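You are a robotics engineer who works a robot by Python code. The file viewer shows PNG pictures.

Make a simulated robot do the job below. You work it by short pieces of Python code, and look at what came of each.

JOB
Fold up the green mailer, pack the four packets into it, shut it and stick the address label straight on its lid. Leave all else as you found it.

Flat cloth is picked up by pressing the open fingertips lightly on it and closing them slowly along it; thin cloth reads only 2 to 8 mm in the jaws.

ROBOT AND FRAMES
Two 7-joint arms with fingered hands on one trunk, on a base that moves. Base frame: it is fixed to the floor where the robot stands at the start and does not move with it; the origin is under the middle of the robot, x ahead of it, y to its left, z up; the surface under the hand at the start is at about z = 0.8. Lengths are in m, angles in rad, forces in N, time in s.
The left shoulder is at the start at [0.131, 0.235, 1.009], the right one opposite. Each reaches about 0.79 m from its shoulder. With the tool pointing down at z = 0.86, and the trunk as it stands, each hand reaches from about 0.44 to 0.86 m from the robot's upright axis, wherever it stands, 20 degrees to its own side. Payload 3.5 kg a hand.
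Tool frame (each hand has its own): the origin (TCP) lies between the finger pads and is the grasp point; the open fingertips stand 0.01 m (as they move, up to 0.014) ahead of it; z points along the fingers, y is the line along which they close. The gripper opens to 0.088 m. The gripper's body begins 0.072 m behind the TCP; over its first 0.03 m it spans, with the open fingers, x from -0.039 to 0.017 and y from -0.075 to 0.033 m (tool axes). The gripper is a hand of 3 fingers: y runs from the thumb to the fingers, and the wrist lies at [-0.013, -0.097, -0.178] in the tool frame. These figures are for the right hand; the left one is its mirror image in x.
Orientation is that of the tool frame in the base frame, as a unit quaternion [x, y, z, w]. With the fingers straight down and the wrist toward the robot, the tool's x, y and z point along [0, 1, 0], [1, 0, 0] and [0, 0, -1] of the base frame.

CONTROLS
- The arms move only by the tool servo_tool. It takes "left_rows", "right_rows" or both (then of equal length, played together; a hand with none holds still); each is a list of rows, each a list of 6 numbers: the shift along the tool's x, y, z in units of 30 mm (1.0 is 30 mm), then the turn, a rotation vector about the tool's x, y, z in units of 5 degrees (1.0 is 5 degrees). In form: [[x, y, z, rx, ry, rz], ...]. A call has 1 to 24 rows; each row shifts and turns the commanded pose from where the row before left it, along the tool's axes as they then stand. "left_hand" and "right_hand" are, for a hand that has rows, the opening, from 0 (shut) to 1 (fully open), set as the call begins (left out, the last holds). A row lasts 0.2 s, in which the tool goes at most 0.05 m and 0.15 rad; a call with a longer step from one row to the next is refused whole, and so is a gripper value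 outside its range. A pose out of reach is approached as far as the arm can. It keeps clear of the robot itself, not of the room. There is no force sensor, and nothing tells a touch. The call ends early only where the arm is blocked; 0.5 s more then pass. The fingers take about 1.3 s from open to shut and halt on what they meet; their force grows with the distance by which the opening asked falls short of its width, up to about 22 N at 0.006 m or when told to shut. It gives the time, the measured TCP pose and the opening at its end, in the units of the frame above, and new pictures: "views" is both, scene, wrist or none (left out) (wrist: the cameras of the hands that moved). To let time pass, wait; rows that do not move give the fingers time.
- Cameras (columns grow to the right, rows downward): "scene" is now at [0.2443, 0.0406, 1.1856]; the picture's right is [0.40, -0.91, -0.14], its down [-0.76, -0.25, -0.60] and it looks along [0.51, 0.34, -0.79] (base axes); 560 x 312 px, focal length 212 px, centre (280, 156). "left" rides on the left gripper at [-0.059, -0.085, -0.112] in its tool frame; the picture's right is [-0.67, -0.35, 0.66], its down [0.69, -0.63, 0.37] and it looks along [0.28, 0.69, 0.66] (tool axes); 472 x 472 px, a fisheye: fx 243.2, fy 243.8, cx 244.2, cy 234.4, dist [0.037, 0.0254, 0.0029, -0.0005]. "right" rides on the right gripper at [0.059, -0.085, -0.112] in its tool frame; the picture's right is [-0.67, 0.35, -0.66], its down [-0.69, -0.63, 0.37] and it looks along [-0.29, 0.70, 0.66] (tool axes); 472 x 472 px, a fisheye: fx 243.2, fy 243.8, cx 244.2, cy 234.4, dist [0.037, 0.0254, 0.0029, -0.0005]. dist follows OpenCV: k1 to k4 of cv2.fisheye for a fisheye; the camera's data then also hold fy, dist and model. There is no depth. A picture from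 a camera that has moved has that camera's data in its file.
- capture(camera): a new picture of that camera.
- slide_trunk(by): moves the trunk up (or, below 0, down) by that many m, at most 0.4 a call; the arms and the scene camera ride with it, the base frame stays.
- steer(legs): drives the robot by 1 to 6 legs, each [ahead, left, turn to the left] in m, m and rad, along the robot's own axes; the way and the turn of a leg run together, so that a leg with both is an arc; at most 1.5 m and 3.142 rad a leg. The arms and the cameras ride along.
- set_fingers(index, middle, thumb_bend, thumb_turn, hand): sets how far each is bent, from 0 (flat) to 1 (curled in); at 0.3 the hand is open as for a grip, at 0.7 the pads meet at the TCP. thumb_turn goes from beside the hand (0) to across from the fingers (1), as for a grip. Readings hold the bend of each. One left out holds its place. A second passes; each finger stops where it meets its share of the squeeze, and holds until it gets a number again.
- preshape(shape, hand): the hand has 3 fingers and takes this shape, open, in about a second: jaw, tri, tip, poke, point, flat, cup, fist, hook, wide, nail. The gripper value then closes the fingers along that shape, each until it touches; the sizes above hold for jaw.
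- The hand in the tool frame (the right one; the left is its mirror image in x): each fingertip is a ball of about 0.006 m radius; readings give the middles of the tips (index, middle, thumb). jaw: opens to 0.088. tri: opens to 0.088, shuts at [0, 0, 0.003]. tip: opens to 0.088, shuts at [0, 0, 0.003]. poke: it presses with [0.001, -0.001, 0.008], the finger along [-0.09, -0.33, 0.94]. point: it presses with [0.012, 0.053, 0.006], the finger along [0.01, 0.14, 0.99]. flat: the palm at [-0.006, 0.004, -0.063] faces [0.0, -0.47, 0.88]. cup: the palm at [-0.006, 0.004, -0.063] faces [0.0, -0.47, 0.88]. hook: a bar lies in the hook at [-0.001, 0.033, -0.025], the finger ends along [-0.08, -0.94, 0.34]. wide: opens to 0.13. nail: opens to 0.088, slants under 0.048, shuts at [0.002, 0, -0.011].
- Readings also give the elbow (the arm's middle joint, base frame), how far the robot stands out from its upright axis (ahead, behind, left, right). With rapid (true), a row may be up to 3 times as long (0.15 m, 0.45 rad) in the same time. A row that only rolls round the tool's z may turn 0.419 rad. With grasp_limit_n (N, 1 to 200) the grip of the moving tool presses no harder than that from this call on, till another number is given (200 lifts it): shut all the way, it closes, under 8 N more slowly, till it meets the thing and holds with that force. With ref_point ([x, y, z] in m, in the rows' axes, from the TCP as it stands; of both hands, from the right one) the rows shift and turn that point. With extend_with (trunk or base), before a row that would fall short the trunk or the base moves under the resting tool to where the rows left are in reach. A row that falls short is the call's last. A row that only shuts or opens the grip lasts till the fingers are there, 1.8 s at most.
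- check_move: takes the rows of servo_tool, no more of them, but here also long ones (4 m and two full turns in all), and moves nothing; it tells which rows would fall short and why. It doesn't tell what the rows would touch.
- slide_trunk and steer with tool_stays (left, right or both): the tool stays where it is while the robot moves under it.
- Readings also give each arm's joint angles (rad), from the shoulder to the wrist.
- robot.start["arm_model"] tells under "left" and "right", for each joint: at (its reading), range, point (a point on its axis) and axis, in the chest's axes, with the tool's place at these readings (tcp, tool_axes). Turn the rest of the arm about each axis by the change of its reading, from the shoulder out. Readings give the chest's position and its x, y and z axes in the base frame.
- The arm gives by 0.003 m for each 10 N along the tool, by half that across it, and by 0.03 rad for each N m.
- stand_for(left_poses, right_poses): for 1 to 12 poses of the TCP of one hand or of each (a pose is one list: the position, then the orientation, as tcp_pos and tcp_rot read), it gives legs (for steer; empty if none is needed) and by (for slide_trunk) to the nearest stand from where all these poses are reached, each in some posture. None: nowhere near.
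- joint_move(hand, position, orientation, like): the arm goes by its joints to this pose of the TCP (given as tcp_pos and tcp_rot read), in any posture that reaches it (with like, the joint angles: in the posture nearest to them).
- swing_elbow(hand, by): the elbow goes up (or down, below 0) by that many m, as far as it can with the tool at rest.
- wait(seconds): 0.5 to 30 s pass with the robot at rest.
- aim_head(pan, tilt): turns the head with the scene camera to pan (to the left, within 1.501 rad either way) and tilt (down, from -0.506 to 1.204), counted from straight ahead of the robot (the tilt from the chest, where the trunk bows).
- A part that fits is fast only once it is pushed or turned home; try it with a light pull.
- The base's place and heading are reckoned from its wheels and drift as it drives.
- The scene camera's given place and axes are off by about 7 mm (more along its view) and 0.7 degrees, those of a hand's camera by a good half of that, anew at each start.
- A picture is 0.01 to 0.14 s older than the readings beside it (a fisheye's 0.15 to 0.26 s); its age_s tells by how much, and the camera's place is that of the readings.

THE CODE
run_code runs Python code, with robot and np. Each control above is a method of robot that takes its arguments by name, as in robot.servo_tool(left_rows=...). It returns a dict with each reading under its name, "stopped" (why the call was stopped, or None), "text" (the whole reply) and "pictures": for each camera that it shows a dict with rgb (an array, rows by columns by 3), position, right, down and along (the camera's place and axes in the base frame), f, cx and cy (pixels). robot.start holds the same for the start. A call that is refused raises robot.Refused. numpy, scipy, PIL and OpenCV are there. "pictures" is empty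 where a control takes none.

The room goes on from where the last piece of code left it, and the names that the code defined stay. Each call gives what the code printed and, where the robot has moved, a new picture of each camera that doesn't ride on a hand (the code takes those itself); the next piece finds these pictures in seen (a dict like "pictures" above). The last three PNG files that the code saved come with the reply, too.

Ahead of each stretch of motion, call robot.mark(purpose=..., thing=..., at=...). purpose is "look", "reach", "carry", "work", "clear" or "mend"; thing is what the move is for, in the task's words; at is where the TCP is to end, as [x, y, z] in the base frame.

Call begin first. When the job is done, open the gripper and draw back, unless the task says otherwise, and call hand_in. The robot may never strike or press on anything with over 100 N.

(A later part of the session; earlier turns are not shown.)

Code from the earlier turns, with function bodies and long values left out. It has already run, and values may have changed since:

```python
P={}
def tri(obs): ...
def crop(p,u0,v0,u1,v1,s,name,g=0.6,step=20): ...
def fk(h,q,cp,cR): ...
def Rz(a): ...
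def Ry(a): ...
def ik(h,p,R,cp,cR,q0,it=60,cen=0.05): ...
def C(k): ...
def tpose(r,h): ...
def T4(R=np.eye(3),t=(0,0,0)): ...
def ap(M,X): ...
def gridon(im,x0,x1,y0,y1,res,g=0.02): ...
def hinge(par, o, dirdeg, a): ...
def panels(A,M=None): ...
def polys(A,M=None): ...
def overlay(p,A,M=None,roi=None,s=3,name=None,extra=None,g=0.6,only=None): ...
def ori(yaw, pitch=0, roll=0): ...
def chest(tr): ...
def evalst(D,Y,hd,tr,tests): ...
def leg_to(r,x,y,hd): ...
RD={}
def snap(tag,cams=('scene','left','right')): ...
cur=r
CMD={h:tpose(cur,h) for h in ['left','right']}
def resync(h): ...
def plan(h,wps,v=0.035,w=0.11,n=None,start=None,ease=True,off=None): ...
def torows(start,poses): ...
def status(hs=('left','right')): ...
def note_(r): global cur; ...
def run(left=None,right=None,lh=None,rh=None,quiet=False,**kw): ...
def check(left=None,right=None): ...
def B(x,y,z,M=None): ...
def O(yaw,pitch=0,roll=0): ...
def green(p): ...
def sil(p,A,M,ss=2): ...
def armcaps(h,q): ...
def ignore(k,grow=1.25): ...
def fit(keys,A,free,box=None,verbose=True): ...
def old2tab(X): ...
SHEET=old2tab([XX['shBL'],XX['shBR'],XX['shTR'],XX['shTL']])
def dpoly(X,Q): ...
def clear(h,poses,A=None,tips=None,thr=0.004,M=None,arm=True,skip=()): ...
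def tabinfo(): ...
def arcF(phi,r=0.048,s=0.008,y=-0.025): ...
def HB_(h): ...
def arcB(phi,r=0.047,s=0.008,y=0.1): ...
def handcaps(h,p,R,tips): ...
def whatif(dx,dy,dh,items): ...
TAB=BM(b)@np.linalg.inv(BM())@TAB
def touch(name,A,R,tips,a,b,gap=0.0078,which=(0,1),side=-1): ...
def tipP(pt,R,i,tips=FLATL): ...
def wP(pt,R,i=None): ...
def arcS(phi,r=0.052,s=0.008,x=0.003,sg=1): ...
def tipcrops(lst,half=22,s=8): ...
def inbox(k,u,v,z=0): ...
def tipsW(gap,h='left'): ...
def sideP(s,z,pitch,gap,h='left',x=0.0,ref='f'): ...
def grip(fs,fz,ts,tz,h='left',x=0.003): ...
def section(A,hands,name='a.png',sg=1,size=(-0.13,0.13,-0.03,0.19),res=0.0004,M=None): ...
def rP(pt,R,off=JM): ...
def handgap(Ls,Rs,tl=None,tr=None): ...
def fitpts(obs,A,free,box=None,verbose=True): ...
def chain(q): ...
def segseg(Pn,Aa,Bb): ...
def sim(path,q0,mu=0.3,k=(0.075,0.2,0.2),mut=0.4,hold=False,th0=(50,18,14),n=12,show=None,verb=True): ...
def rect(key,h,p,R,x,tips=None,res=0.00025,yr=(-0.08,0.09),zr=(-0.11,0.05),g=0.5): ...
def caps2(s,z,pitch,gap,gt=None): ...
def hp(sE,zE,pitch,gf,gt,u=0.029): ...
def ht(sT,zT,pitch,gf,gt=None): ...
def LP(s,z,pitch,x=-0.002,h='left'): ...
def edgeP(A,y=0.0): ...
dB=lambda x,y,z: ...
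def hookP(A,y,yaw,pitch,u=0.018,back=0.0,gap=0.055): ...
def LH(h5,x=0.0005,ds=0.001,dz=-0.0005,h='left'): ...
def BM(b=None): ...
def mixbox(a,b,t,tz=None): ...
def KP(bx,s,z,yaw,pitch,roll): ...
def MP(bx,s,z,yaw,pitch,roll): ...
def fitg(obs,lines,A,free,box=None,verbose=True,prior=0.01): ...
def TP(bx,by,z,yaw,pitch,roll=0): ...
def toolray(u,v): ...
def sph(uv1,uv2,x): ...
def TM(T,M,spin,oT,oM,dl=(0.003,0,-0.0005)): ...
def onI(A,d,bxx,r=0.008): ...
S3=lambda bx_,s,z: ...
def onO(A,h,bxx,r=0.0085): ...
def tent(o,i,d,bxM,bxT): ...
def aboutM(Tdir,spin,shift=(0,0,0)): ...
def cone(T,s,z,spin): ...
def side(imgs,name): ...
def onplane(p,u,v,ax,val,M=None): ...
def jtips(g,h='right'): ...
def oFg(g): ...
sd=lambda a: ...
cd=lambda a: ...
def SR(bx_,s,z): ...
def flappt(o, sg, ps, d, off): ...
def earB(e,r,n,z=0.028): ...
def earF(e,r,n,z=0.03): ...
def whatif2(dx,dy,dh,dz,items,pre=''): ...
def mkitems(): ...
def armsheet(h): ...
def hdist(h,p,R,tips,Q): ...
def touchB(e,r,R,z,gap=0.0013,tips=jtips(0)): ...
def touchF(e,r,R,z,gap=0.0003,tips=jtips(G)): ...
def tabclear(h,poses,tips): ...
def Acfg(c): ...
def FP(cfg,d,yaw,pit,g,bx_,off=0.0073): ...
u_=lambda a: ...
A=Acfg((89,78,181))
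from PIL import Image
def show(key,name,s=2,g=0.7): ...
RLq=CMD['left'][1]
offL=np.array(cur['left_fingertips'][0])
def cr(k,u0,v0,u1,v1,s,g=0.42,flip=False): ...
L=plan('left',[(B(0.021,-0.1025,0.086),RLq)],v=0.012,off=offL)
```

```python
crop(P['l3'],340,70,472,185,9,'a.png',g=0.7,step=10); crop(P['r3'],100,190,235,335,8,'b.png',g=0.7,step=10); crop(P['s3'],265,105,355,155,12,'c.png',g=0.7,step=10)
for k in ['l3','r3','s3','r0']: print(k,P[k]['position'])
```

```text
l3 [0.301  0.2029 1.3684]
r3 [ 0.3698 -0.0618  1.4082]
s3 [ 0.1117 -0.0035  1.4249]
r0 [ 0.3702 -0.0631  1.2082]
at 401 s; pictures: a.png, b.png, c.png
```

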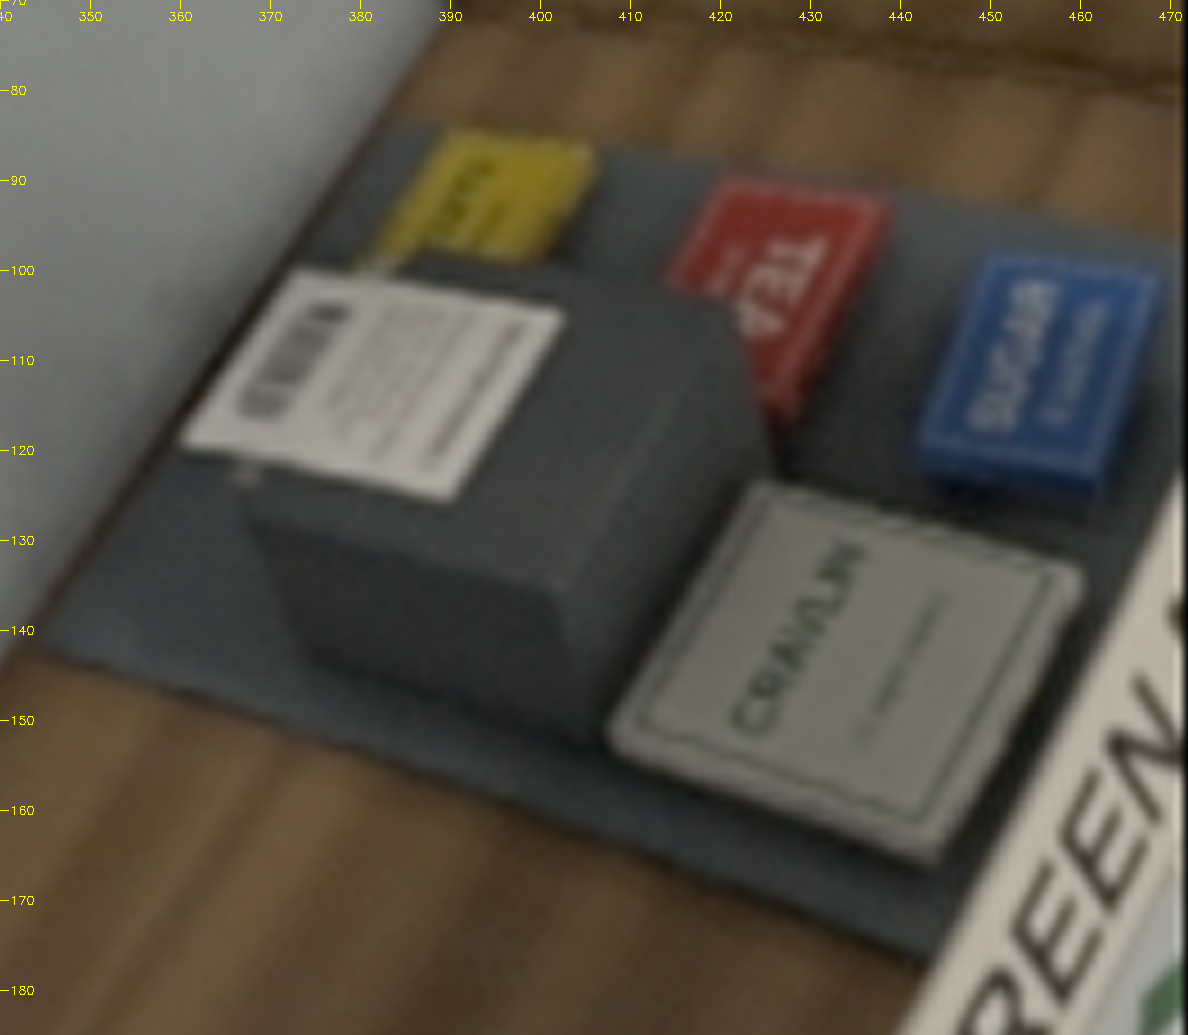

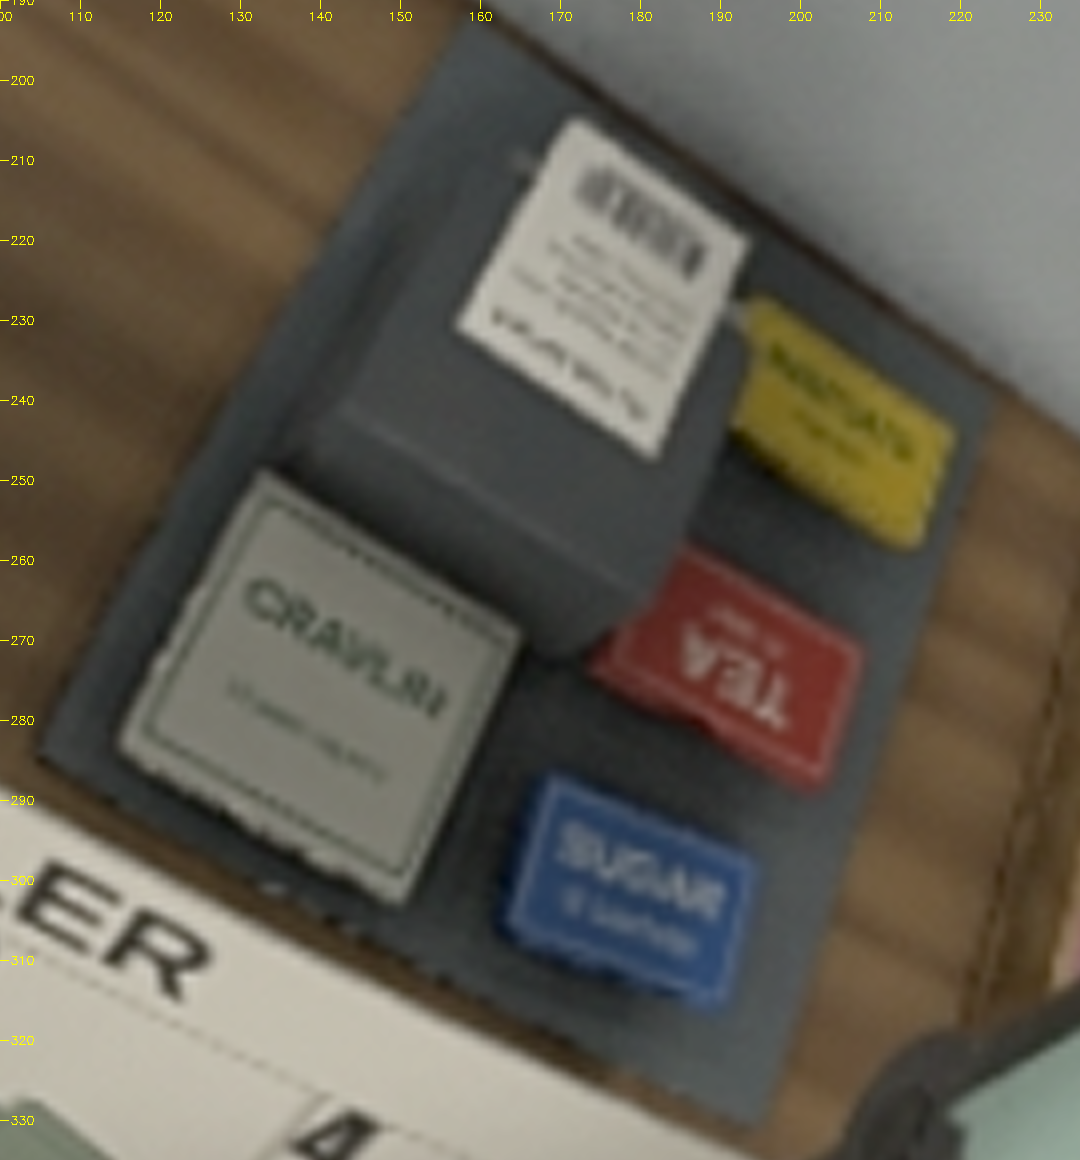

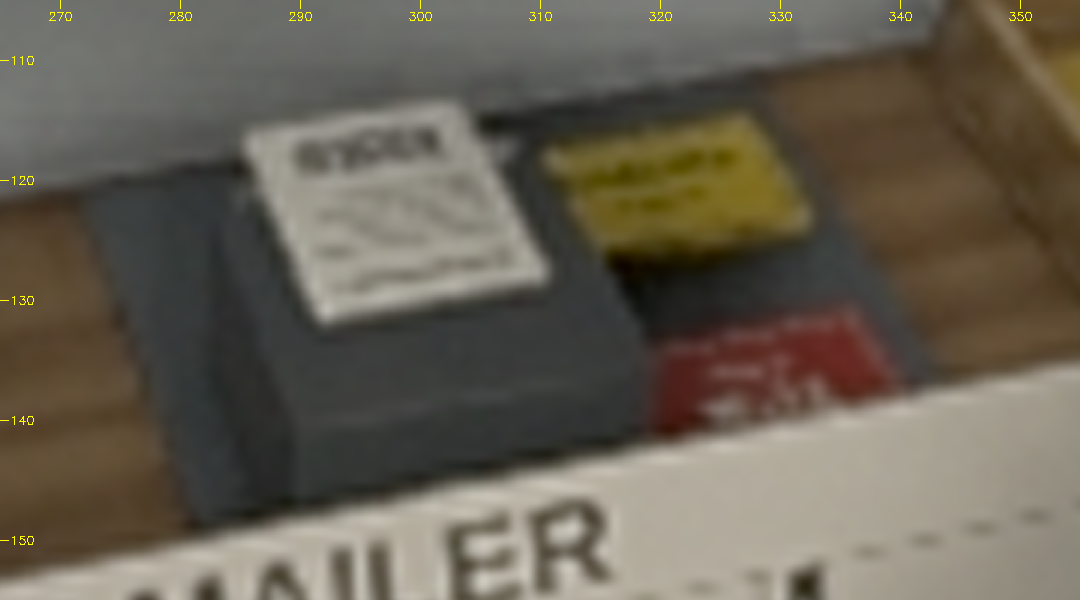

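```python
Ti=np.linalg.inv(TAB)
OLD=np.array([0.013,0.003,0])
def L3(x,y): return (C('l3'),340+x/9,70+y/9)
def R3(x,y): return (C('r3'),100+x/8,190+y/8)
def S3(x,y): return (C('s3'),265+x/12,105+y/12)
pts={'lab backL':[L3(180,443),R3(572,115),S3(242,133)],'lab backR':[L3(290,268),R3(752,238),S3(460,98)],'lab frontR':[L3(568,313),R3(657,462),S3(550,280)],'lab frontL':[L3(452,502),R3(453,322),S3(320,326)],
'blk frontL top':[L3(553,592),R3(338,405),S3(296,425)],'blk frontR top':[L3(725,305),R3(645,595),S3(645,370)],
'blk backL top':[L3(232,492),R3(487,170),S3(215,210)],
'crav backL':[L3(605,735),R3(260,468)],'crav backR':[L3(757,476),R3(525,630)],'crav frontR':[L3(1088,568),R3(405,898)],'crav frontL':[L3(940,845),R3(118,742)],
'sug backL':[L3(915,455),R3(550,768)],'sug backR':[L3(980,252),R3(760,855)],'sug frontR':[L3(1162,262),R3(725,1002)],'sug frontL':[L3(1105,478),R3(505,922)],
'tea backR':[L3(720,175),R3(865,650),S3(858,305)],'tea frontR':[L3(890,195),R3(828,785)],'tea frontL':[L3(795,405),R3(598,660)],
'bis backR':[L3(450,128),R3(958,432),S3(745,112)],'bis frontR':[L3(598,140),R3(920,545),S3(812,215)],'bis backL':[L3(352,275),R3(755,292),S3(540,148)],
'mat backL':[L3(35,642),R3(465,15),S3(78,188)],'mat backR':[L3(380,122),R3(1000,402),S3(765,70)]}
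MEAS={}
for n,o in pts.items():
    X,e=tri(o); MEAS[n]=ap(Ti,X+OLD); print('%16s'%n,(MEAS[n]*1000).round(),[x.tolist() for x in e])
print(TAB, SHEET)
for n,(x,y) in {'matFL':(38,752),'matFR':(765,1125),'blkFRbot':(565,655),'blkFLbot':(292,455)}.items():
    c,u,v=R3(x,y); print(n,(onplane(c,u,v,2,0.002,TAB)*1000+13*np.array([1,0,0])).round())
c,u,v=R3(30,30)
for nm,(u,v) in {'wall/table L':(0,71),'wall/table R':(240,247),'cab corner':(243,249),'cab front':(222,318)}.items(): print(nm,(onplane(C('r3'),u,v,2,0.0,TAB)*1000+13*np.array([1,0,0])).round())
```

```text
lab backL [ 506. -716.   88.] [[0.5, -0.2], [0.4, -0.2], [-0.4, 0.1]]
       lab backR [ 508. -794.   87.] [[0.7, 0.2], [0.6, 0.1], [-0.6, -0.2]]
      lab frontR [ 409. -793.   88.] [[0.5, -0.0], [0.1, -0.3], [-0.1, -0.0]]
      lab frontL [ 409. -715.   88.] [[0.2, 0.1], [0.3, 0.6], [-0.5, -0.3]]
  blk frontL top [ 366. -695.   89.] [[0.6, -0.3], [0.4, -0.4], [-0.4, 0.3]]
  blk frontR top [ 366. -808.   86.] [[0.5, 0.3], [0.4, 0.1], [-0.3, -0.3]]
   blk backL top [ 471. -699.   89.] [[2.0, 0.9], [0.7, -1.7], [-0.1, -0.3]]
      crav backL [ 358. -688.   37.] [[0.3, -0.0], [-0.0, -0.3]]
      crav backR [ 356. -789.   40.] [[0.2, -0.1], [-0.0, -0.2]]
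     crav frontR [ 257. -786.   41.] [[-0.2, -0.2], [-0.2, 0.2]]
     crav frontL [ 257. -689.   39.] [[0.1, -0.1], [-0.1, -0.1]]
       sug backL [ 320. -817.   33.] [[-0.2, -0.2], [-0.2, 0.2]]
       sug backR [ 328. -895.   39.] [[0.3, -0.0], [0.0, -0.3]]
      sug frontR [ 272. -895.   49.] [[0.3, -0.1], [-0.0, -0.2]]
      sug frontL [ 264. -819.   40.] [[-0.3, -0.3], [-0.2, 0.3]]
       tea backR [ 420. -912.   38.] [[0.8, -0.1], [0.9, -0.2], [-0.8, 0.2]]
      tea frontR [ 362. -910.   42.] [[0.3, -0.0], [0.0, -0.3]]
      tea frontL [ 356. -814.   46.] [[-0.4, -0.3], [-0.3, 0.4]]
       bis backR [ 525. -917.   41.] [[0.5, -0.2], [0.2, -0.6], [-0.1, 0.2]]
      bis frontR [ 468. -918.   40.] [[0.4, 0.2], [0.2, 0.2], [-0.3, -0.3]]
       bis backL [ 505. -817.   63.] [[0.9, 0.1], [2.0, 1.8], [-2.2, -0.3]]
       mat backL [ 568. -671.   22.] [[0.5, -0.3], [0.3, -0.5], [-0.3, 0.2]]
       mat backR [ 578. -950.   11.] [[1.3, -0.3], [1.1, -1.1], [-0.8, 0.7]]
[[ 0.97836206 -0.20690018  0.          0.16429769]
 [ 0.20690018  0.97836206  0.          0.53765251]
 [ 0.          0.          1.          0.8       ]
 [ 0.          0.          0.          1.        ]] [[ 0.02165308 -0.48198755  0.00341747]
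 [ 0.02934883 -0.90268987  0.00526441]
 [ 0.1801783  -0.89923675  0.2640235 ]
 [ 0.17335622 -0.47789285  0.26450495]]
matFL [ 253. -673.    2.]
matFR [ 252. -948.    2.]
blkFRbot [ 373. -817.    2.]
blkFLbot [ 384. -700.    2.]
wall/table L [597.  -7.   0.]
wall/table R [  594. -1020.     0.]
cab corner [  594. -1035.     0.]
cab front [  322. -1023.     0.]
at 401 s; pictures: none, as the robot has not moved
```

```python
am=robot.start['arm_model']
import json
print(json.dumps(am['right'])[:2500])
for k in ['s0','s1','s2','s3','s5','s148']:
    r=RD.get(k)
    if r: print(k,r['robot x, y, heading'],r['chest position'],r['chest axes'],r['trunk travel left (down, up)'],r['stands out'])
r=robot.start; print(r['robot x, y, heading'],r['chest position'],r['chest axes'],r['trunk travel left (down, up)'],r['stands out'])
```

```text
{"at": [2.42426, 1.26135, -1.17164, 2.06542, 2.43142, -2.11272, 2.08759], "range": [[-1.15192, 2.96706], [-0.40143, 2.56563], [-2.56563, 2.56563], [0.03491, 2.51327], [-2.86234, 2.86234], [-2.86234, 2.86234], [-3.00197, 3.00197]], "point": [[0.036, -0.1736, 0.0002], [0.049, -0.2307, 0.0336], [0.0828, -0.29, 0.0928], [0.1674, -0.4067, 0.2492], [0.1797, -0.3245, 0.2971], [0.1796, -0.136, 0.3449], [0.2253, -0.136, 0.3144]], "axis": [[-0.0009, -0.9555, 0.295], [0.7559, -0.1938, -0.6253], [0.374, -0.6562, 0.6554], [-0.9053, -0.1049, 0.4116], [-0.0004, 0.9692, 0.2462], [0.834, 0.4279, 0.3483], [0.8315, 0.0005, -0.5556]], "slides": [false, false, false, false, false, false, false], "tcp": [0.3297, -0.1232, 0.209], "tool_axes": [[-0.0003, 1.0, 0.0005], [0.9441, 0.0001, 0.3297], [0.3297, 0.0006, -0.9441]]}
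s5 [-0.2065, 0.5135, -0.177] [-0.2134, 0.512, 1.2264] [[0.982, -0.177, -0.0658], [0.1774, 0.9841, 0.0008], [0.0646, -0.0125, 0.9978]] [-0.301, 0.154] [0.644, 0.249, 0.327, 0.569]
s148 [-0.1404, 0.5222, -0.175] [-0.1499, 0.5206, 1.2252] [[0.982, -0.1763, -0.0675], [0.1768, 0.9843, 0.0009], [0.0663, -0.0128, 0.9977]] [-0.301, 0.154] [0.527, 0.256, 0.311, 0.482]
[0.0001, -0.0015, 0.003] [0.0702, -0.0004, 1.0082] [[0.945, -0.0002, -0.3271], [0.0, 1.0, -0.0006], [0.3271, 0.0005, 0.945]] [-0.1, 0.355] [0.519, 0.241, 0.578, 0.469]
at 401 s; pictures: none, as the robot has not moved
```

```python
crop(P['s3'],320,60,560,260,5,'a.png',g=0.7,step=20); crop(P['r3'],170,220,420,450,4.5,'b.png',g=0.7,step=20); show('r0','c.png',2)
```

```text
at 401 s; pictures: a.png, b.png, c.png
```

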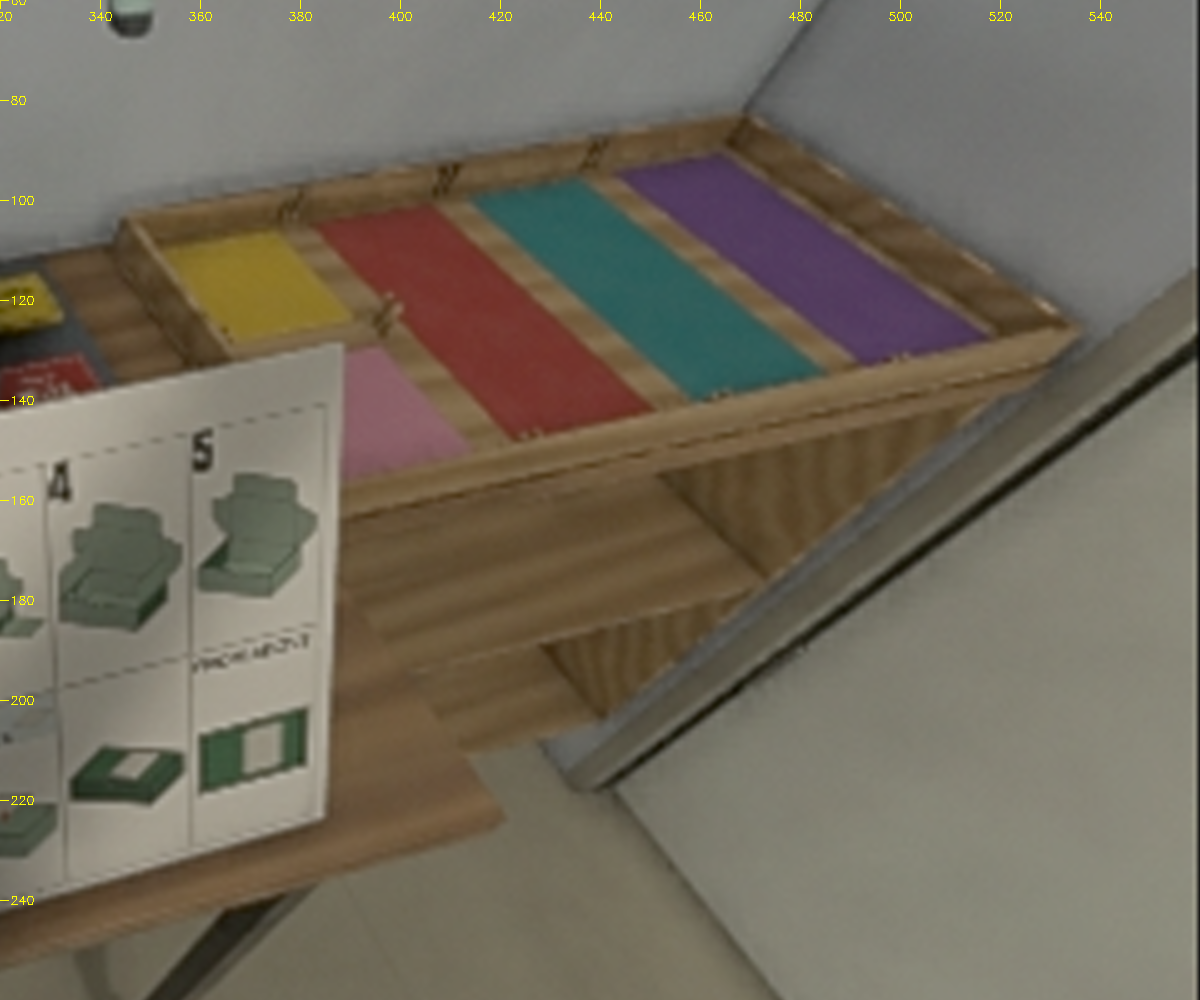

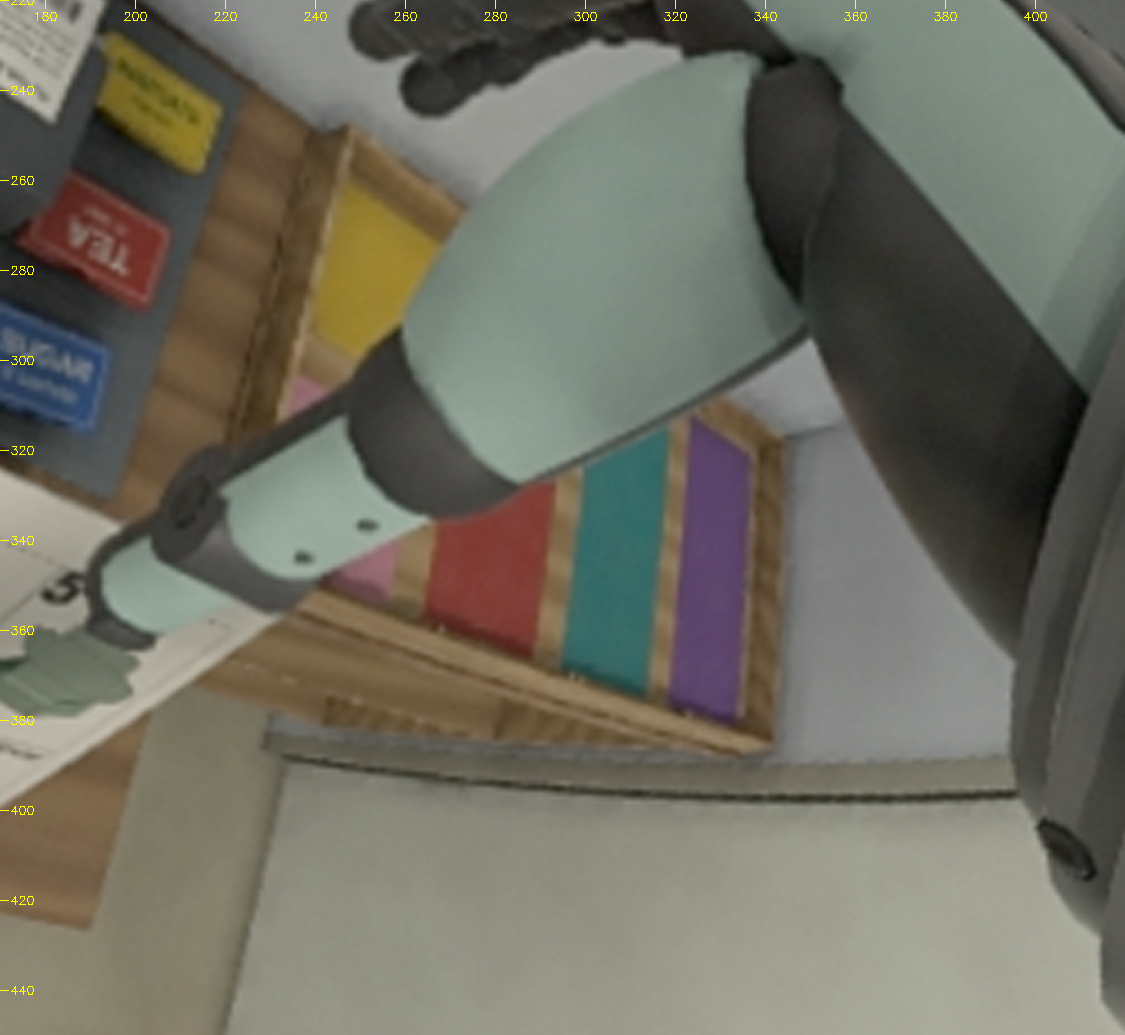

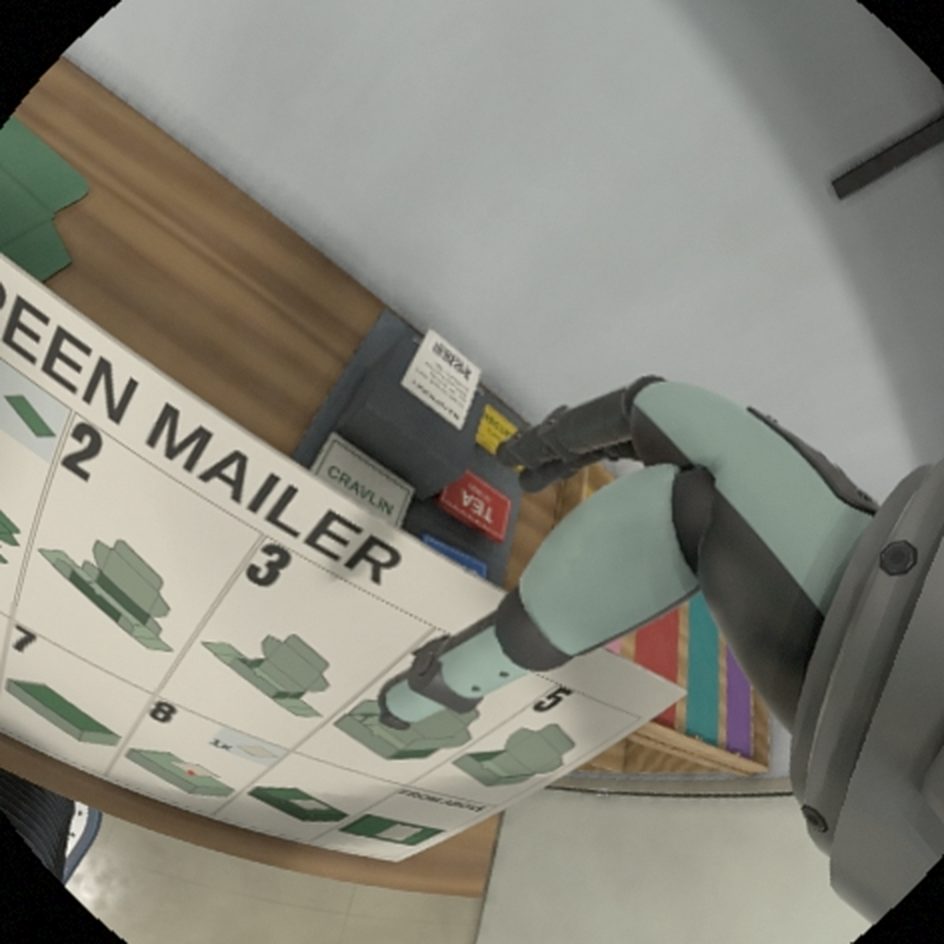

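```python
def S3b(x,y): return (C('s3'),320+x/5,60+y/5)
def R3b(x,y): return (C('r3'),170+x/4.5,220+y/4.5)
for n,o in {'cab back-left top':[S3b(128,218),R3b(350,125),(C('l3'),391,64)],'cab front-right top':[S3b(1080,328),R3b(772,745)],'cab back-right top':[S3b(748,115),R3b(785,440)],'table FR':[S3b(503,812),R3b(92,925)],'door foot':[S3b(612,788),R3b(287,758)],'sheet TR':[S3b(343,343),(C('r0'),343,345)],'sheet BR':[S3b(325,818),(C('r0'),198,430.5),(C('r3'),156,408)]}.items():
    X,e=tri(o); print('%20s'%n,(ap(Ti,X+OLD)*1000).round(),[x.tolist() for x in e])
for n,o in {'door foot':S3b(612,788),'door foot2':S3b(780,1000),'door foot3':R3b(228,1030)}.items():
    print(n,(onplane(*o,2,-0.8,TAB)*1000).round())
# shelf
for n,o in {'bracket bottom':[(C('r3'),338,144),(C('r0'),418,96)]}.items():
    X,e=tri(o); print('%20s'%n,(ap(Ti,X+OLD)*1000).round(),[x.tolist() for x in e])
show('s0','a.png',2); show('s1','b.png',2); show('s2','c.png',2)
```

```text
cab back-left top [  583. -1033.    34.] [[-0.8, 0.7], [0.4, 0.6], [-0.5, -1.0]]
 cab front-right top [  226. -1705.    49.] [[-1.9, 0.6], [1.1, 0.5]]
  cab back-right top [  556. -1696.    55.] [[-1.3, 0.4], [0.9, 0.5]]
            table FR [   -0. -1007.    12.] [[-0.6, -0.1], [0.4, 0.5]]
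           door foot [  166. -1705.  -698.] [[-1.5, -0.3], [0.8, 1.0]]
            sheet TR [ 175. -902.  266.] [[-0.1, 0.2], [0.3, -0.2]]
            sheet BR [  24. -901.    9.] [[-0.7, 0.2], [0.9, 0.1], [0.1, 0.3]]
door foot [  172. -1804.  -800.]
door foot2 [ -117. -1802.  -800.]
door foot3 [ -259. -1787.  -800.]
      bracket bottom [ 597. -890.  489.] [[0.6, 0.6], [-0.6, -0.7]]
at 401 s; pictures: a.png, b.png, c.png
```

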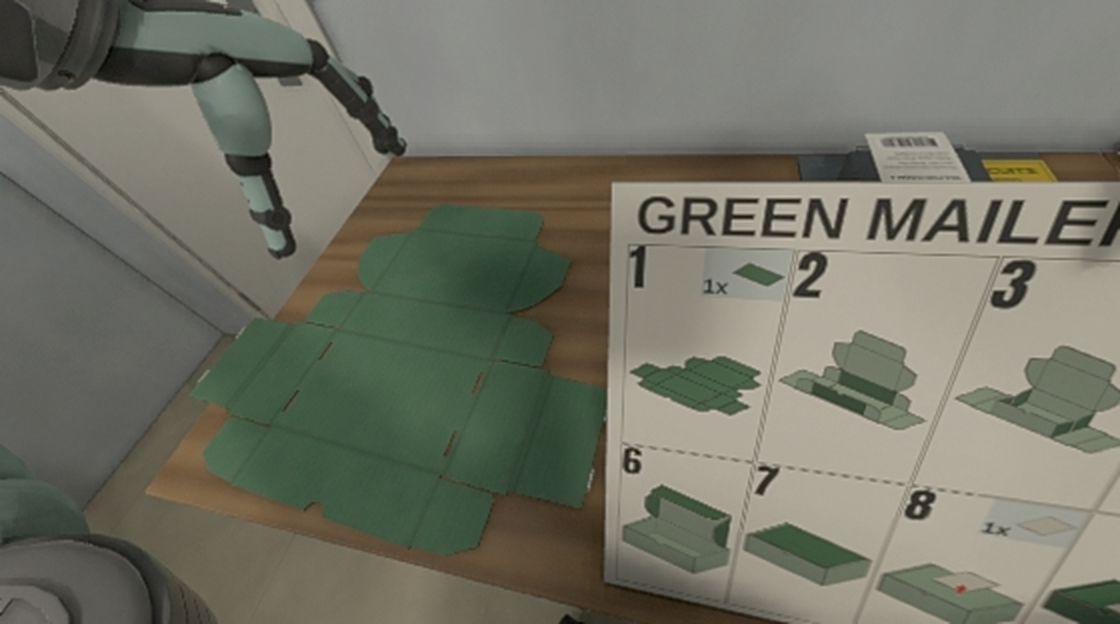

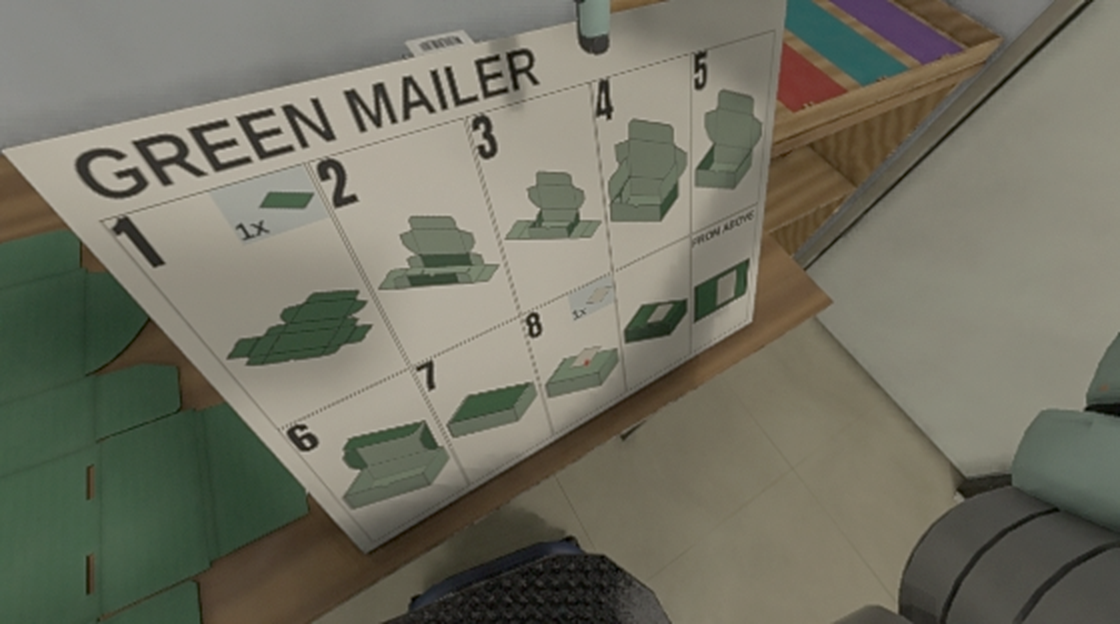

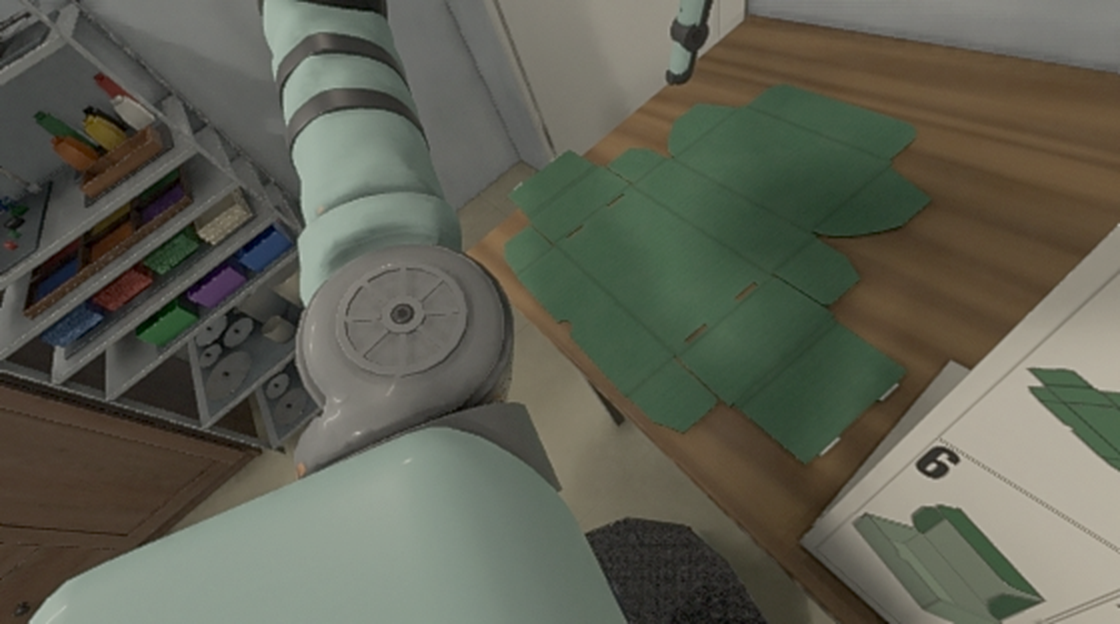

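```python
TH=np.degrees(np.arctan2(TAB[1,0],TAB[0,0]))
def TP(u,v,z=0): return ap(TAB,(u,-v,z))
def TO(yaw,pitch=0,roll=0): return Rz(TH)@ori(yaw,pitch,roll)
def chest(u,v,hd,tr):
    x=np.interp(tr,[0,0.2,0.35],[0.070,-0.010,-0.02]); z=np.interp(tr,[0,0.2,0.35],[1.008,1.226,1.378]); pt=np.interp(tr,[0,0.2,0.35],[19.1,3.8,2])
    Rb=Rz(TH+hd); c=TP(u,v); c[2]=0
    return c+Rb@[x,0,z],Rb@Ry(pt)
print(chest(0,0,0,0)[1].T.round(3))
def nullvec(h,q,cp,cR):
    pp,RR,pts,axs=fk(h,q,cp,cR); J=np.vstack([np.cross(axs,pp-pts).T,0.3*axs.T]); return np.linalg.svd(J)[2][-1]
def family(h,p,R,cp,cR,q0,n=14,st=0.2):
    q,e,m,pts=ik(h,p,R,cp,cR,q0,it=30,cen=0.03)
    if e>0.002: return []
    out=[(q,m,pts)]
    for sg in (1,-1):
        qq=q.copy(); nv=nullvec(h,q,cp,cR)*sg
        for i in range(n):
            q2,e,m,pts=ik(h,p,R,cp,cR,qq+nv*st,it=3,cen=0)
            if e>0.002 or m<0.05: break
            n2=nullvec(h,q2,cp,cR); nv=n2*np.sign(n2@nv); qq=q2; out.append((q2,m,pts))
    return out
SH=ap(TAB,SHEET)
def armclr(pts,h=None,p=None,R=None):
    cs=[(pts[2],pts[3],0.06),(pts[3],pts[4],0.055),(pts[4],pts[5],0.048),(pts[5],pts[6],0.045)]
    if h: cs+=[c[:3] for c in handcaps(h,p,R,jtips(1,h))[:4]]
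    X=np.concatenate([np.linspace(a,b_,8) for a,b_,_ in cs]); rr=np.repeat([c[2] for c in cs],8)
    return float((dpoly(X,SH)-rr).min())
import time
t=time.time(); cp_,cR_=chest(-0.26,0.9,0,0.05)
Fm=family('right',TP(0.497,0.87,0.015),TO(0),cp_,cR_,cur['right_joint angles'])
print(time.time()-t)
for q,m,pts in Fm: print(q.round(2),round(m,2),(ap(Ti,pts[3])).round(2),round(armclr(pts),3))
```

```text
[[ 0.925  0.196 -0.327]
 [-0.207  0.978  0.   ]
 [ 0.32   0.068  0.945]]
0.04711127281188965
at 401 s; pictures: none, as the robot has not moved
```

```python
def best(h,p,R,st,q0=None):
    cp_,cR_=chest(*st); Fm=family(h,p,R,cp_,cR_,q0 if q0 is not None else QH[h],n=8,st=0.3)
    if not Fm: return None
    c=[(armclr(pts,h,p,R),m,q) for q,m,pts in Fm if m>0.08]
    if not c: return None
    return max(c,key=lambda x:x[0])
QH={'right':np.array([1.4,0.5,-1.5,1.0,-0.5,0.5,0.3]),'left':np.array(cur['left_joint angles'])}
for tr in (0,0.1,0.2):
    cp_,cR_=chest(-0.25,0.9,0,tr); _,_,pts,_=fk('right',QH['right'],cp_,cR_); print(tr,ap(Ti,pts[1]).round(3))
res=[]
t=time.time()
for h in ['right','left']:
  for ub in (-0.27,-0.22):
    for vb in ((0.5,0.65,0.8,0.95) if h=='right' else (0.6,0.75,0.9,1.05)):
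        for hd in ((0,30,60) if h=='right' else (0,-30,-60)):
            for tr in (0,0.1):
                r_=best(h,TP(0.497,0.87,0.015),TO(0,0,0),(ub,vb,hd,tr))
                if r_: res.append((h,ub,vb,hd,tr,round(r_[0],3),round(r_[1],2),r_[2].round(2)))
print(time.time()-t)
for x in res: print(x)
```

```text
.009, np.float64(0.19), array([-0.56,  2.37, -0.4 ,  1.19,  0.43,  0.47,  2.11]))
('right', -0.27, 0.5, 30, 0.1, 0.018, np.float64(0.15), array([ 1.43,  1.57, -2.17,  1.02,  2.71, -0.31, -0.2 ]))
('right', -0.27, 0.65, 0, 0, 0.036, np.float64(0.99), array([ 1.75,  0.87, -1.34,  1.02,  1.56, -1.11,  0.96]))
('right', -0.27, 0.65, 30, 0, 0.027, np.float64(0.31), array([ 2.19,  1.83, -2.25,  1.58,  1.56, -0.78,  1.09]))
('right', -0.27, 0.65, 30, 0.1, 0.053, np.float64(0.29), array([ 1.69,  1.45, -2.27,  1.31,  1.42, -0.38,  1.25]))
('right', -0.27, 0.65, 60, 0.1, 0.067, np.float64(0.14), array([ 1.35,  2.1 , -2.39,  1.44, -2.73,  0.01, -1.05]))
('right', -0.27, 0.8, 0, 0, 0.083, np.float64(0.79), array([ 1.8 ,  0.5 , -1.24,  0.82,  1.41, -1.27,  1.17]))
('right', -0.27, 0.8, 30, 0, 0.078, np.float64(0.88), array([ 1.73,  1.56, -1.59,  1.63,  1.46, -1.14,  1.53]))
('right', -0.27, 0.8, 30, 0.1, 0.099, np.float64(1.2), array([ 1.09,  1.2 , -1.05,  1.31,  1.19, -1.13,  1.43]))
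('right', -0.27, 0.8, 60, 0, 0.027, np.float64(0.1), array([ 0.12,  2.46, -1.11,  1.79, -1.58, -0.01, -1.71]))
('right', -0.27, 0.8, 60, 0.1, 0.071, np.float64(0.45), array([-0.49,  2.08, -0.42,  1.6 , -2.41,  0.33, -1.2 ]))
('right', -0.27, 0.95, 30, 0, 0.158, np.float64(1.12), array([ 1.59,  1.11, -1.18,  1.4 ,  1.41, -1.54,  1.71]))
('right', -0.27, 0.95, 30, 0.1, 0.128, np.float64(0.96), array([ 1.28,  0.79, -1.05,  0.99,  1.11, -1.3 ,  1.5 ]))
('right', -0.27, 0.95, 60, 0, 0.08, np.float64(0.15), array([ 2.5 ,  2.16, -2.41,  1.78, -2.5 ,  1.31, -2.19]))
('right', -0.27, 0.95, 60, 0.1, 0.126, np.float64(0.11), array([ 0.19,  1.41, -0.18,  1.55, -2.75,  1.34, -2.21]))
('right', -0.22, 0.5, 0, 0, -0.008, np.float64(1.16), array([ 1.66,  1.26, -1.39,  1.23,  1.7 , -0.96,  0.71]))
('right', -0.22, 0.5, 30, 0, 0.019, np.float64(0.29), array([ 0.07,  2.28, -0.77,  1.51, -0.1 ,  0.27,  2.49]))
('right', -0.22, 0.5, 30, 0.1, 0.05, np.float64(0.12), array([ 1.68,  1.71, -2.44,  1.32,  2.26, -0.14,  0.14]))
('right', -0.22, 0.5, 60, 0.1, 0.04, np.float64(0.23), array([-0.92,  1.9 , -0.84,  1.24, -1.34, -0.75, -1.64]))
('right', -0.22, 0.65, 0, 0, 0.058, np.float64(0.84), array([ 1.94,  1.04, -1.72,  1.37,  1.57, -0.96,  1.21]))
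('right', -0.22, 0.65, 0, 0.1, 0.032, np.float64(0.92), array([ 1.39,  0.73, -1.25,  0.96,  1.31, -0.96,  0.96]))
('right', -0.22, 0.65, 30, 0, 0.027, np.float64(0.1), array([-0.17,  2.46, -0.34,  1.76,  1.66, -0.2 ,  1.23]))
('right', -0.22, 0.65, 30, 0.1, 0.062, np.float64(0.23), array([ 1.78,  1.57, -2.34,  1.58,  1.03, -0.47,  1.65]))
('right', -0.22, 0.65, 60, 0.1, 0.065, np.float64(0.15), array([ 1.44,  2.28, -2.4 ,  1.67, -2.71,  0.18, -1.31]))
('right', -0.22, 0.8, 0, 0, 0.122, np.float64(1.09), array([ 1.84,  0.69, -1.4 ,  1.23,  1.45, -1.31,  1.46]))
('right', -0.22, 0.8, 0, 0.1, 0.067, np.float64(0.7), array([ 1.46,  0.35, -1.14,  0.73,  1.13, -1.11,  1.14]))
('right', -0.22, 0.8, 30, 0, 0.064, np.float64(0.18), array([ 2.37,  1.56, -2.39,  1.85,  1.37, -0.97,  1.76]))
('right', -0.22, 0.8, 30, 0.1, 0.104, np.float64(0.93), array([ 0.96,  1.27, -0.96,  1.58,  1.13, -1.26,  1.62]))
('right', -0.22, 0.8, 60, 0, 0.005, np.float64(0.08), array([ 0.77,  2.48, -1.45,  2.03, -2.16,  0.36, -1.58]))
('right', -0.22, 0.8, 60, 0.1, 0.06, np.float64(0.12), array([ 0.02,  2.11, -0.92,  1.86, -2.74,  0.48, -0.97]))
('right', -0.22, 0.95, 0, 0, 0.123, np.float64(0.53), array([ 1.85,  0.13, -1.09,  0.64,  1.23, -1.43,  1.37]))
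('right', -0.22, 0.95, 30, 0, 0.161, np.float64(0.87), array([ 1.52,  1.17, -1.1 ,  1.64,  1.43, -1.7 ,  1.91]))
('right', -0.22, 0.95, 30, 0.1, 0.156, np.float64(1.21), array([ 1.16,  0.85, -0.95,  1.31,  1.08, -1.5 ,  1.71]))
('right', -0.22, 0.95, 60, 0, 0.067, np.float64(0.11), array([ 2.68,  2.34, -2.46,  1.99, -2.75,  1.59, -2.29]))
('right', -0.22, 0.95, 60, 0.1, 0.12, np.float64(0.1), array([ 0.07,  1.52, -0.21,  1.77, -2.76,  1.36, -1.98]))
('left', -0.27, 0.6, -30, 0, -0.059, np.float64(0.16), array([ 1.9 ,  0.28, -1.44,  0.19,  1.57, -1.3 ,  1.33]))
('left', -0.27, 0.6, -60, 0, -0.04, np.float64(0.22), array([ 2.21,  1.43, -2.35,  1.42,  1.66, -1.11,  1.9 ]))
('left', -0.27, 0.6, -60, 0.1, 0.03, np.float64(0.19), array([ 1.75,  1.08, -2.37,  1.07,  1.72, -0.8 ,  1.85]))
('left', -0.27, 0.75, -30, 0, -0.019, np.float64(0.22), array([ 2.25,  0.88, -2.35,  1.27,  1.8 , -0.9 ,  1.7 ]))
('left', -0.27, 0.75, -30, 0.1, 0.01, np.float64(0.22), array([ 1.79,  0.59, -2.35,  0.81,  1.91, -0.73,  1.51]))
('left', -0.27, 0.75, -60, 0, 0.003, np.float64(0.18), array([-0.2 ,  2.39, -0.28,  1.68,  1.68, -0.61,  1.76]))
('left', -0.27, 0.75, -60, 0.1, 0.044, np.float64(0.3), array([ 1.71,  1.56, -2.27,  1.5 ,  1.26, -0.8 ,  2.  ]))
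('left', -0.27, 0.9, 0, 0, -0.047, np.float64(0.65), array([ 1.89,  0.39, -1.4 ,  0.68,  1.53, -1.2 ,  1.16]))
('left', -0.27, 0.9, -30, 0, -0.015, np.float64(0.24), array([ 2.26,  1.35, -2.32,  1.58,  1.52, -0.88,  1.64]))
('left', -0.27, 0.9, -30, 0.1, 0.046, np.float64(0.21), array([ 1.83,  1.02, -2.35,  1.25,  1.45, -0.58,  1.69]))
('left', -0.27, 0.9, -60, 0, 0.026, np.float64(0.11), array([ 0.11,  2.46, -0.98,  1.8 ,  1.45, -0.13,  1.62]))
('left', -0.27, 0.9, -60, 0.1, 0.055, np.float64(0.19), array([ 1.72,  1.93, -2.38,  1.63,  1.03, -0.6 ,  1.86]))
('left', -0.27, 1.05, 0, 0, -0.019, np.float64(0.1), array([ 2.23,  0.63, -2.47,  1.  ,  2.34, -0.56,  0.77]))
('left', -0.27, 1.05, -30, 0, -0.02, np.float64(0.28), array([ 2.23,  1.75, -2.28,  1.61,  1.51, -0.8 ,  1.24]))
('left', -0.27, 1.05, -30, 0.1, 0.056, np.float64(0.16), array([ 1.79,  1.34, -2.41,  1.33,  1.35, -0.38,  1.44]))
('left', -0.27, 1.05, -60, 0, 0.065, np.float64(0.14), array([-0.25,  2.43, -1.27,  1.64,  1.4 ,  0.59,  1.39]))
('left', -0.27, 1.05, -60, 0.1, 0.07, np.float64(0.21), array([ 0.52,  2.04, -1.61,  1.53, -0.08, -0.09,  2.8 ]))
('left', -0.22, 0.6, -30, 0, -0.048, np.float64(0.84), array([ 1.7 ,  0.49, -1.  ,  0.88,  1.23, -1.73,  1.77]))
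('left', -0.22, 0.6, -60, 0, -0.047, np.float64(0.28), array([ 2.25,  1.5 , -2.29,  1.64,  1.58, -1.26,  2.11]))
('left', -0.22, 0.6, -60, 0.1, 0.034, np.float64(0.27), array([ 1.8 ,  1.16, -2.3 ,  1.34,  1.51, -0.95,  2.15]))
('left', -0.22, 0.75, -30, 0, -0.012, np.float64(0.08), array([ 2.39,  0.87, -2.48,  1.53,  1.71, -0.86,  1.93]))
('left', -0.22, 0.75, -30, 0.1, 0.035, np.float64(0.28), array([ 1.87,  0.7 , -2.29,  1.17,  1.58, -0.81,  1.91]))
('left', -0.22, 0.75, -60, 0, -0.023, np.float64(0.22), array([ 0.06,  2.34, -0.4 ,  1.92,  1.5 , -0.79,  2.02]))
('left', -0.22, 0.75, -60, 0.1, 0.046, np.float64(0.16), array([ 1.86,  1.6 , -2.4 ,  1.73,  1.14, -0.91,  2.25]))
('left', -0.22, 0.9, 0, 0, -0.004, np.float64(0.17), array([ 2.34,  0.4 , -2.4 ,  1.13,  2.07, -0.67,  1.34]))
('left', -0.22, 0.9, 0, 0.1, -0.018, np.float64(0.12), array([ 1.84,  0.13, -2.45,  0.55,  2.3 , -0.64,  1.03]))
('left', -0.22, 0.9, -30, 0, -0.018, np.float64(0.11), array([ 2.41,  1.4 , -2.45,  1.82,  1.4 , -0.93,  1.86]))
('left', -0.22, 0.9, -30, 0.1, 0.06, np.float64(0.11), array([ 1.95,  1.06, -2.46,  1.53,  1.19, -0.64,  2.06]))
('left', -0.22, 0.9, -60, 0, 0.003, np.float64(0.09), array([ 0.51,  2.47, -1.19,  2.04,  1.12, -0.36,  1.94]))
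('left', -0.22, 0.9, -60, 0.1, 0.067, np.float64(0.28), array([-0.62,  2.28, -0.36,  1.82,  0.57, -0.43,  2.71]))
('left', -0.22, 1.05, 0, 0, 0.018, np.float64(0.08), array([ 2.35,  0.75, -2.49,  1.35,  1.91, -0.48,  1.18]))
('left', -0.22, 1.05, 0, 0.1, 0.017, np.float64(0.23), array([ 1.85,  0.55, -2.33,  0.93,  1.92, -0.45,  1.03]))
('left', -0.22, 1.05, -30, 0, -0.036, np.float64(0.2), array([ 2.37,  1.9 , -2.36,  1.85,  1.37, -0.94,  1.4 ]))
('left', -0.22, 1.05, -30, 0.1, 0.063, np.float64(0.1), array([ 1.89,  1.45, -2.47,  1.6 ,  0.98, -0.49,  1.84]))
('left', -0.22, 1.05, -60, 0, 0.044, np.float64(0.08), array([ 0.32,  2.48, -1.58,  1.87,  1.5 ,  0.33,  1.13]))
('left', -0.22, 1.05, -60, 0.1, 0.068, np.float64(0.1), array([ 0.64,  2.14, -1.76,  1.77, -0.13, -0.25,  2.9 ]))
at 401 s; pictures: none, as the robot has not moved
```

```python
for (u,v) in [(148,2),(75,88),(30,195)]:
    print('wall line',(onplane(C('l3'),u,v,0,0.595-0.013,TAB)*1000).round())
zs=onplane(C('l3'),75,88,0,0.582,TAB)[2]
for (u,v) in [(108,2),(50,80),(5,175)]:
    print('front edge',(onplane(C('l3'),u,v,2,zs,TAB)*1000).round())
for (u,v) in [(315,2),(400,118),(447,225)]:
    print('wall line r',(onplane(C('r3'),u,v,0,0.582,TAB)*1000).round())
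G0={'crav':(TP(0.307,0.738,0.015),TO(90)),'sug':(TP(0.296,0.857,0.015),TO(90)),'tea':(TP(0.39,0.863,0.015),TO(0)),'bis':(TP(0.497,0.87,0.015),TO(0))}
QH['right']=np.array([1.2,0.9,-1.05,1.3,1.1,-1.3,1.5])
for st in [(-0.28,0.85,25,0.1),(-0.28,0.92,25,0.1),(-0.28,0.92,35,0.1),(-0.28,0.92,35,0.15),(-0.28,1.0,35,0.1),(-0.28,1.0,35,0.15),(-0.28,1.0,45,0.15),(-0.28,1.05,45,0.2)]:
    cp_,cR_=chest(*st); s=''
    for n,(p,R) in G0.items():
        Fm=family('right',p,R,cp_,cR_,QH['right'],n=8,st=0.3)
        if not Fm: s+=' | %s X'%n; continue
        c=[armclr(pts,'right',p,R) for q,m,pts in Fm]
        s+=' | %s nat %.3f m%.2f q4 %.2f min %.3f max %.3f'%(n,c[0],Fm[0][1],Fm[0][0][3],min(c),max(c))
    print(st,s)
```

```text
wall line [ 582. -551.  630.]
wall line [ 582. -344.  642.]
wall line [ 582. -121.  627.]
front edge [ 396. -450.  642.]
front edge [ 388. -340.  642.]
front edge [ 389. -218.  642.]
wall line r [ 582. -632.  633.]
wall line r [ 582. -912.  636.]
wall line r [  582. -1308.   633.]
(-0.28, 0.85, 25, 0.1)  | crav nat 0.071 m0.98 q4 1.43 min -0.055 max 0.073 | sug nat 0.106 m0.83 q4 1.67 min 0.049 max 0.107 | tea nat 0.069 m0.87 q4 1.64 min -0.026 max 0.071 | bis nat 0.102 m1.01 q4 1.05 min -0.035 max 0.102
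(-0.28, 0.92, 25, 0.1)  | crav nat 0.074 m1.04 q4 1.23 min -0.049 max 0.075 | sug nat 0.107 m0.93 q4 1.58 min 0.049 max 0.107 | tea nat 0.073 m1.02 q4 1.49 min -0.012 max 0.074 | bis nat 0.104 m0.80 q4 0.83 min 0.001 max 0.104
(-0.28, 0.92, 35, 0.1)  | crav nat 0.082 m1.04 q4 1.48 min -0.028 max 0.085 | sug nat 0.107 m0.75 q4 1.76 min 0.094 max 0.107 | tea nat 0.075 m0.82 q4 1.69 min 0.009 max 0.078 | bis nat 0.130 m1.12 q4 1.16 min -0.002 max 0.130
(-0.28, 0.92, 35, 0.15)  | crav nat 0.067 m1.04 q4 1.24 min -0.045 max 0.068 | sug nat 0.107 m0.94 q4 1.57 min 0.065 max 0.107 | tea nat 0.069 m1.03 q4 1.49 min -0.012 max 0.070 | bis nat 0.098 m0.82 q4 0.85 min -0.003 max 0.098
(-0.28, 1.0, 35, 0.1)  | crav nat 0.083 m1.10 q4 1.21 min -0.024 max 0.084 | sug nat 0.107 m0.89 q4 1.62 min 0.079 max 0.107 | tea nat 0.078 m1.02 q4 1.48 min 0.016 max 0.079 | bis nat 0.128 m0.85 q4 0.88 min 0.030 max 0.128
(-0.28, 1.0, 35, 0.15)  | crav nat 0.062 m0.87 q4 0.91 min -0.035 max 0.062 | sug nat 0.107 m1.04 q4 1.41 min 0.065 max 0.107 | tea nat 0.070 m1.13 q4 1.25 min 0.003 max 0.071 | bis nat 0.051 m0.16 q4 0.20 min 0.037 max 0.054
(-0.28, 1.0, 45, 0.15)  | crav nat 0.076 m1.10 q4 1.22 min -0.020 max 0.077 | sug nat 0.107 m0.91 q4 1.60 min 0.095 max 0.107 | tea nat 0.074 m0.99 q4 1.48 min 0.015 max 0.075 | bis nat 0.120 m0.85 q4 0.89 min 0.025 max 0.120
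(-0.28, 1.05, 45, 0.2)  | crav nat 0.033 m0.43 q4 0.46 min -0.017 max 0.034 | sug nat 0.107 m1.03 q4 1.22 min 0.074 max 0.107 | tea nat 0.062 m0.97 q4 1.00 min 0.010 max 0.063 | bis X
at 401 s; pictures: none, as the robot has not moved
```

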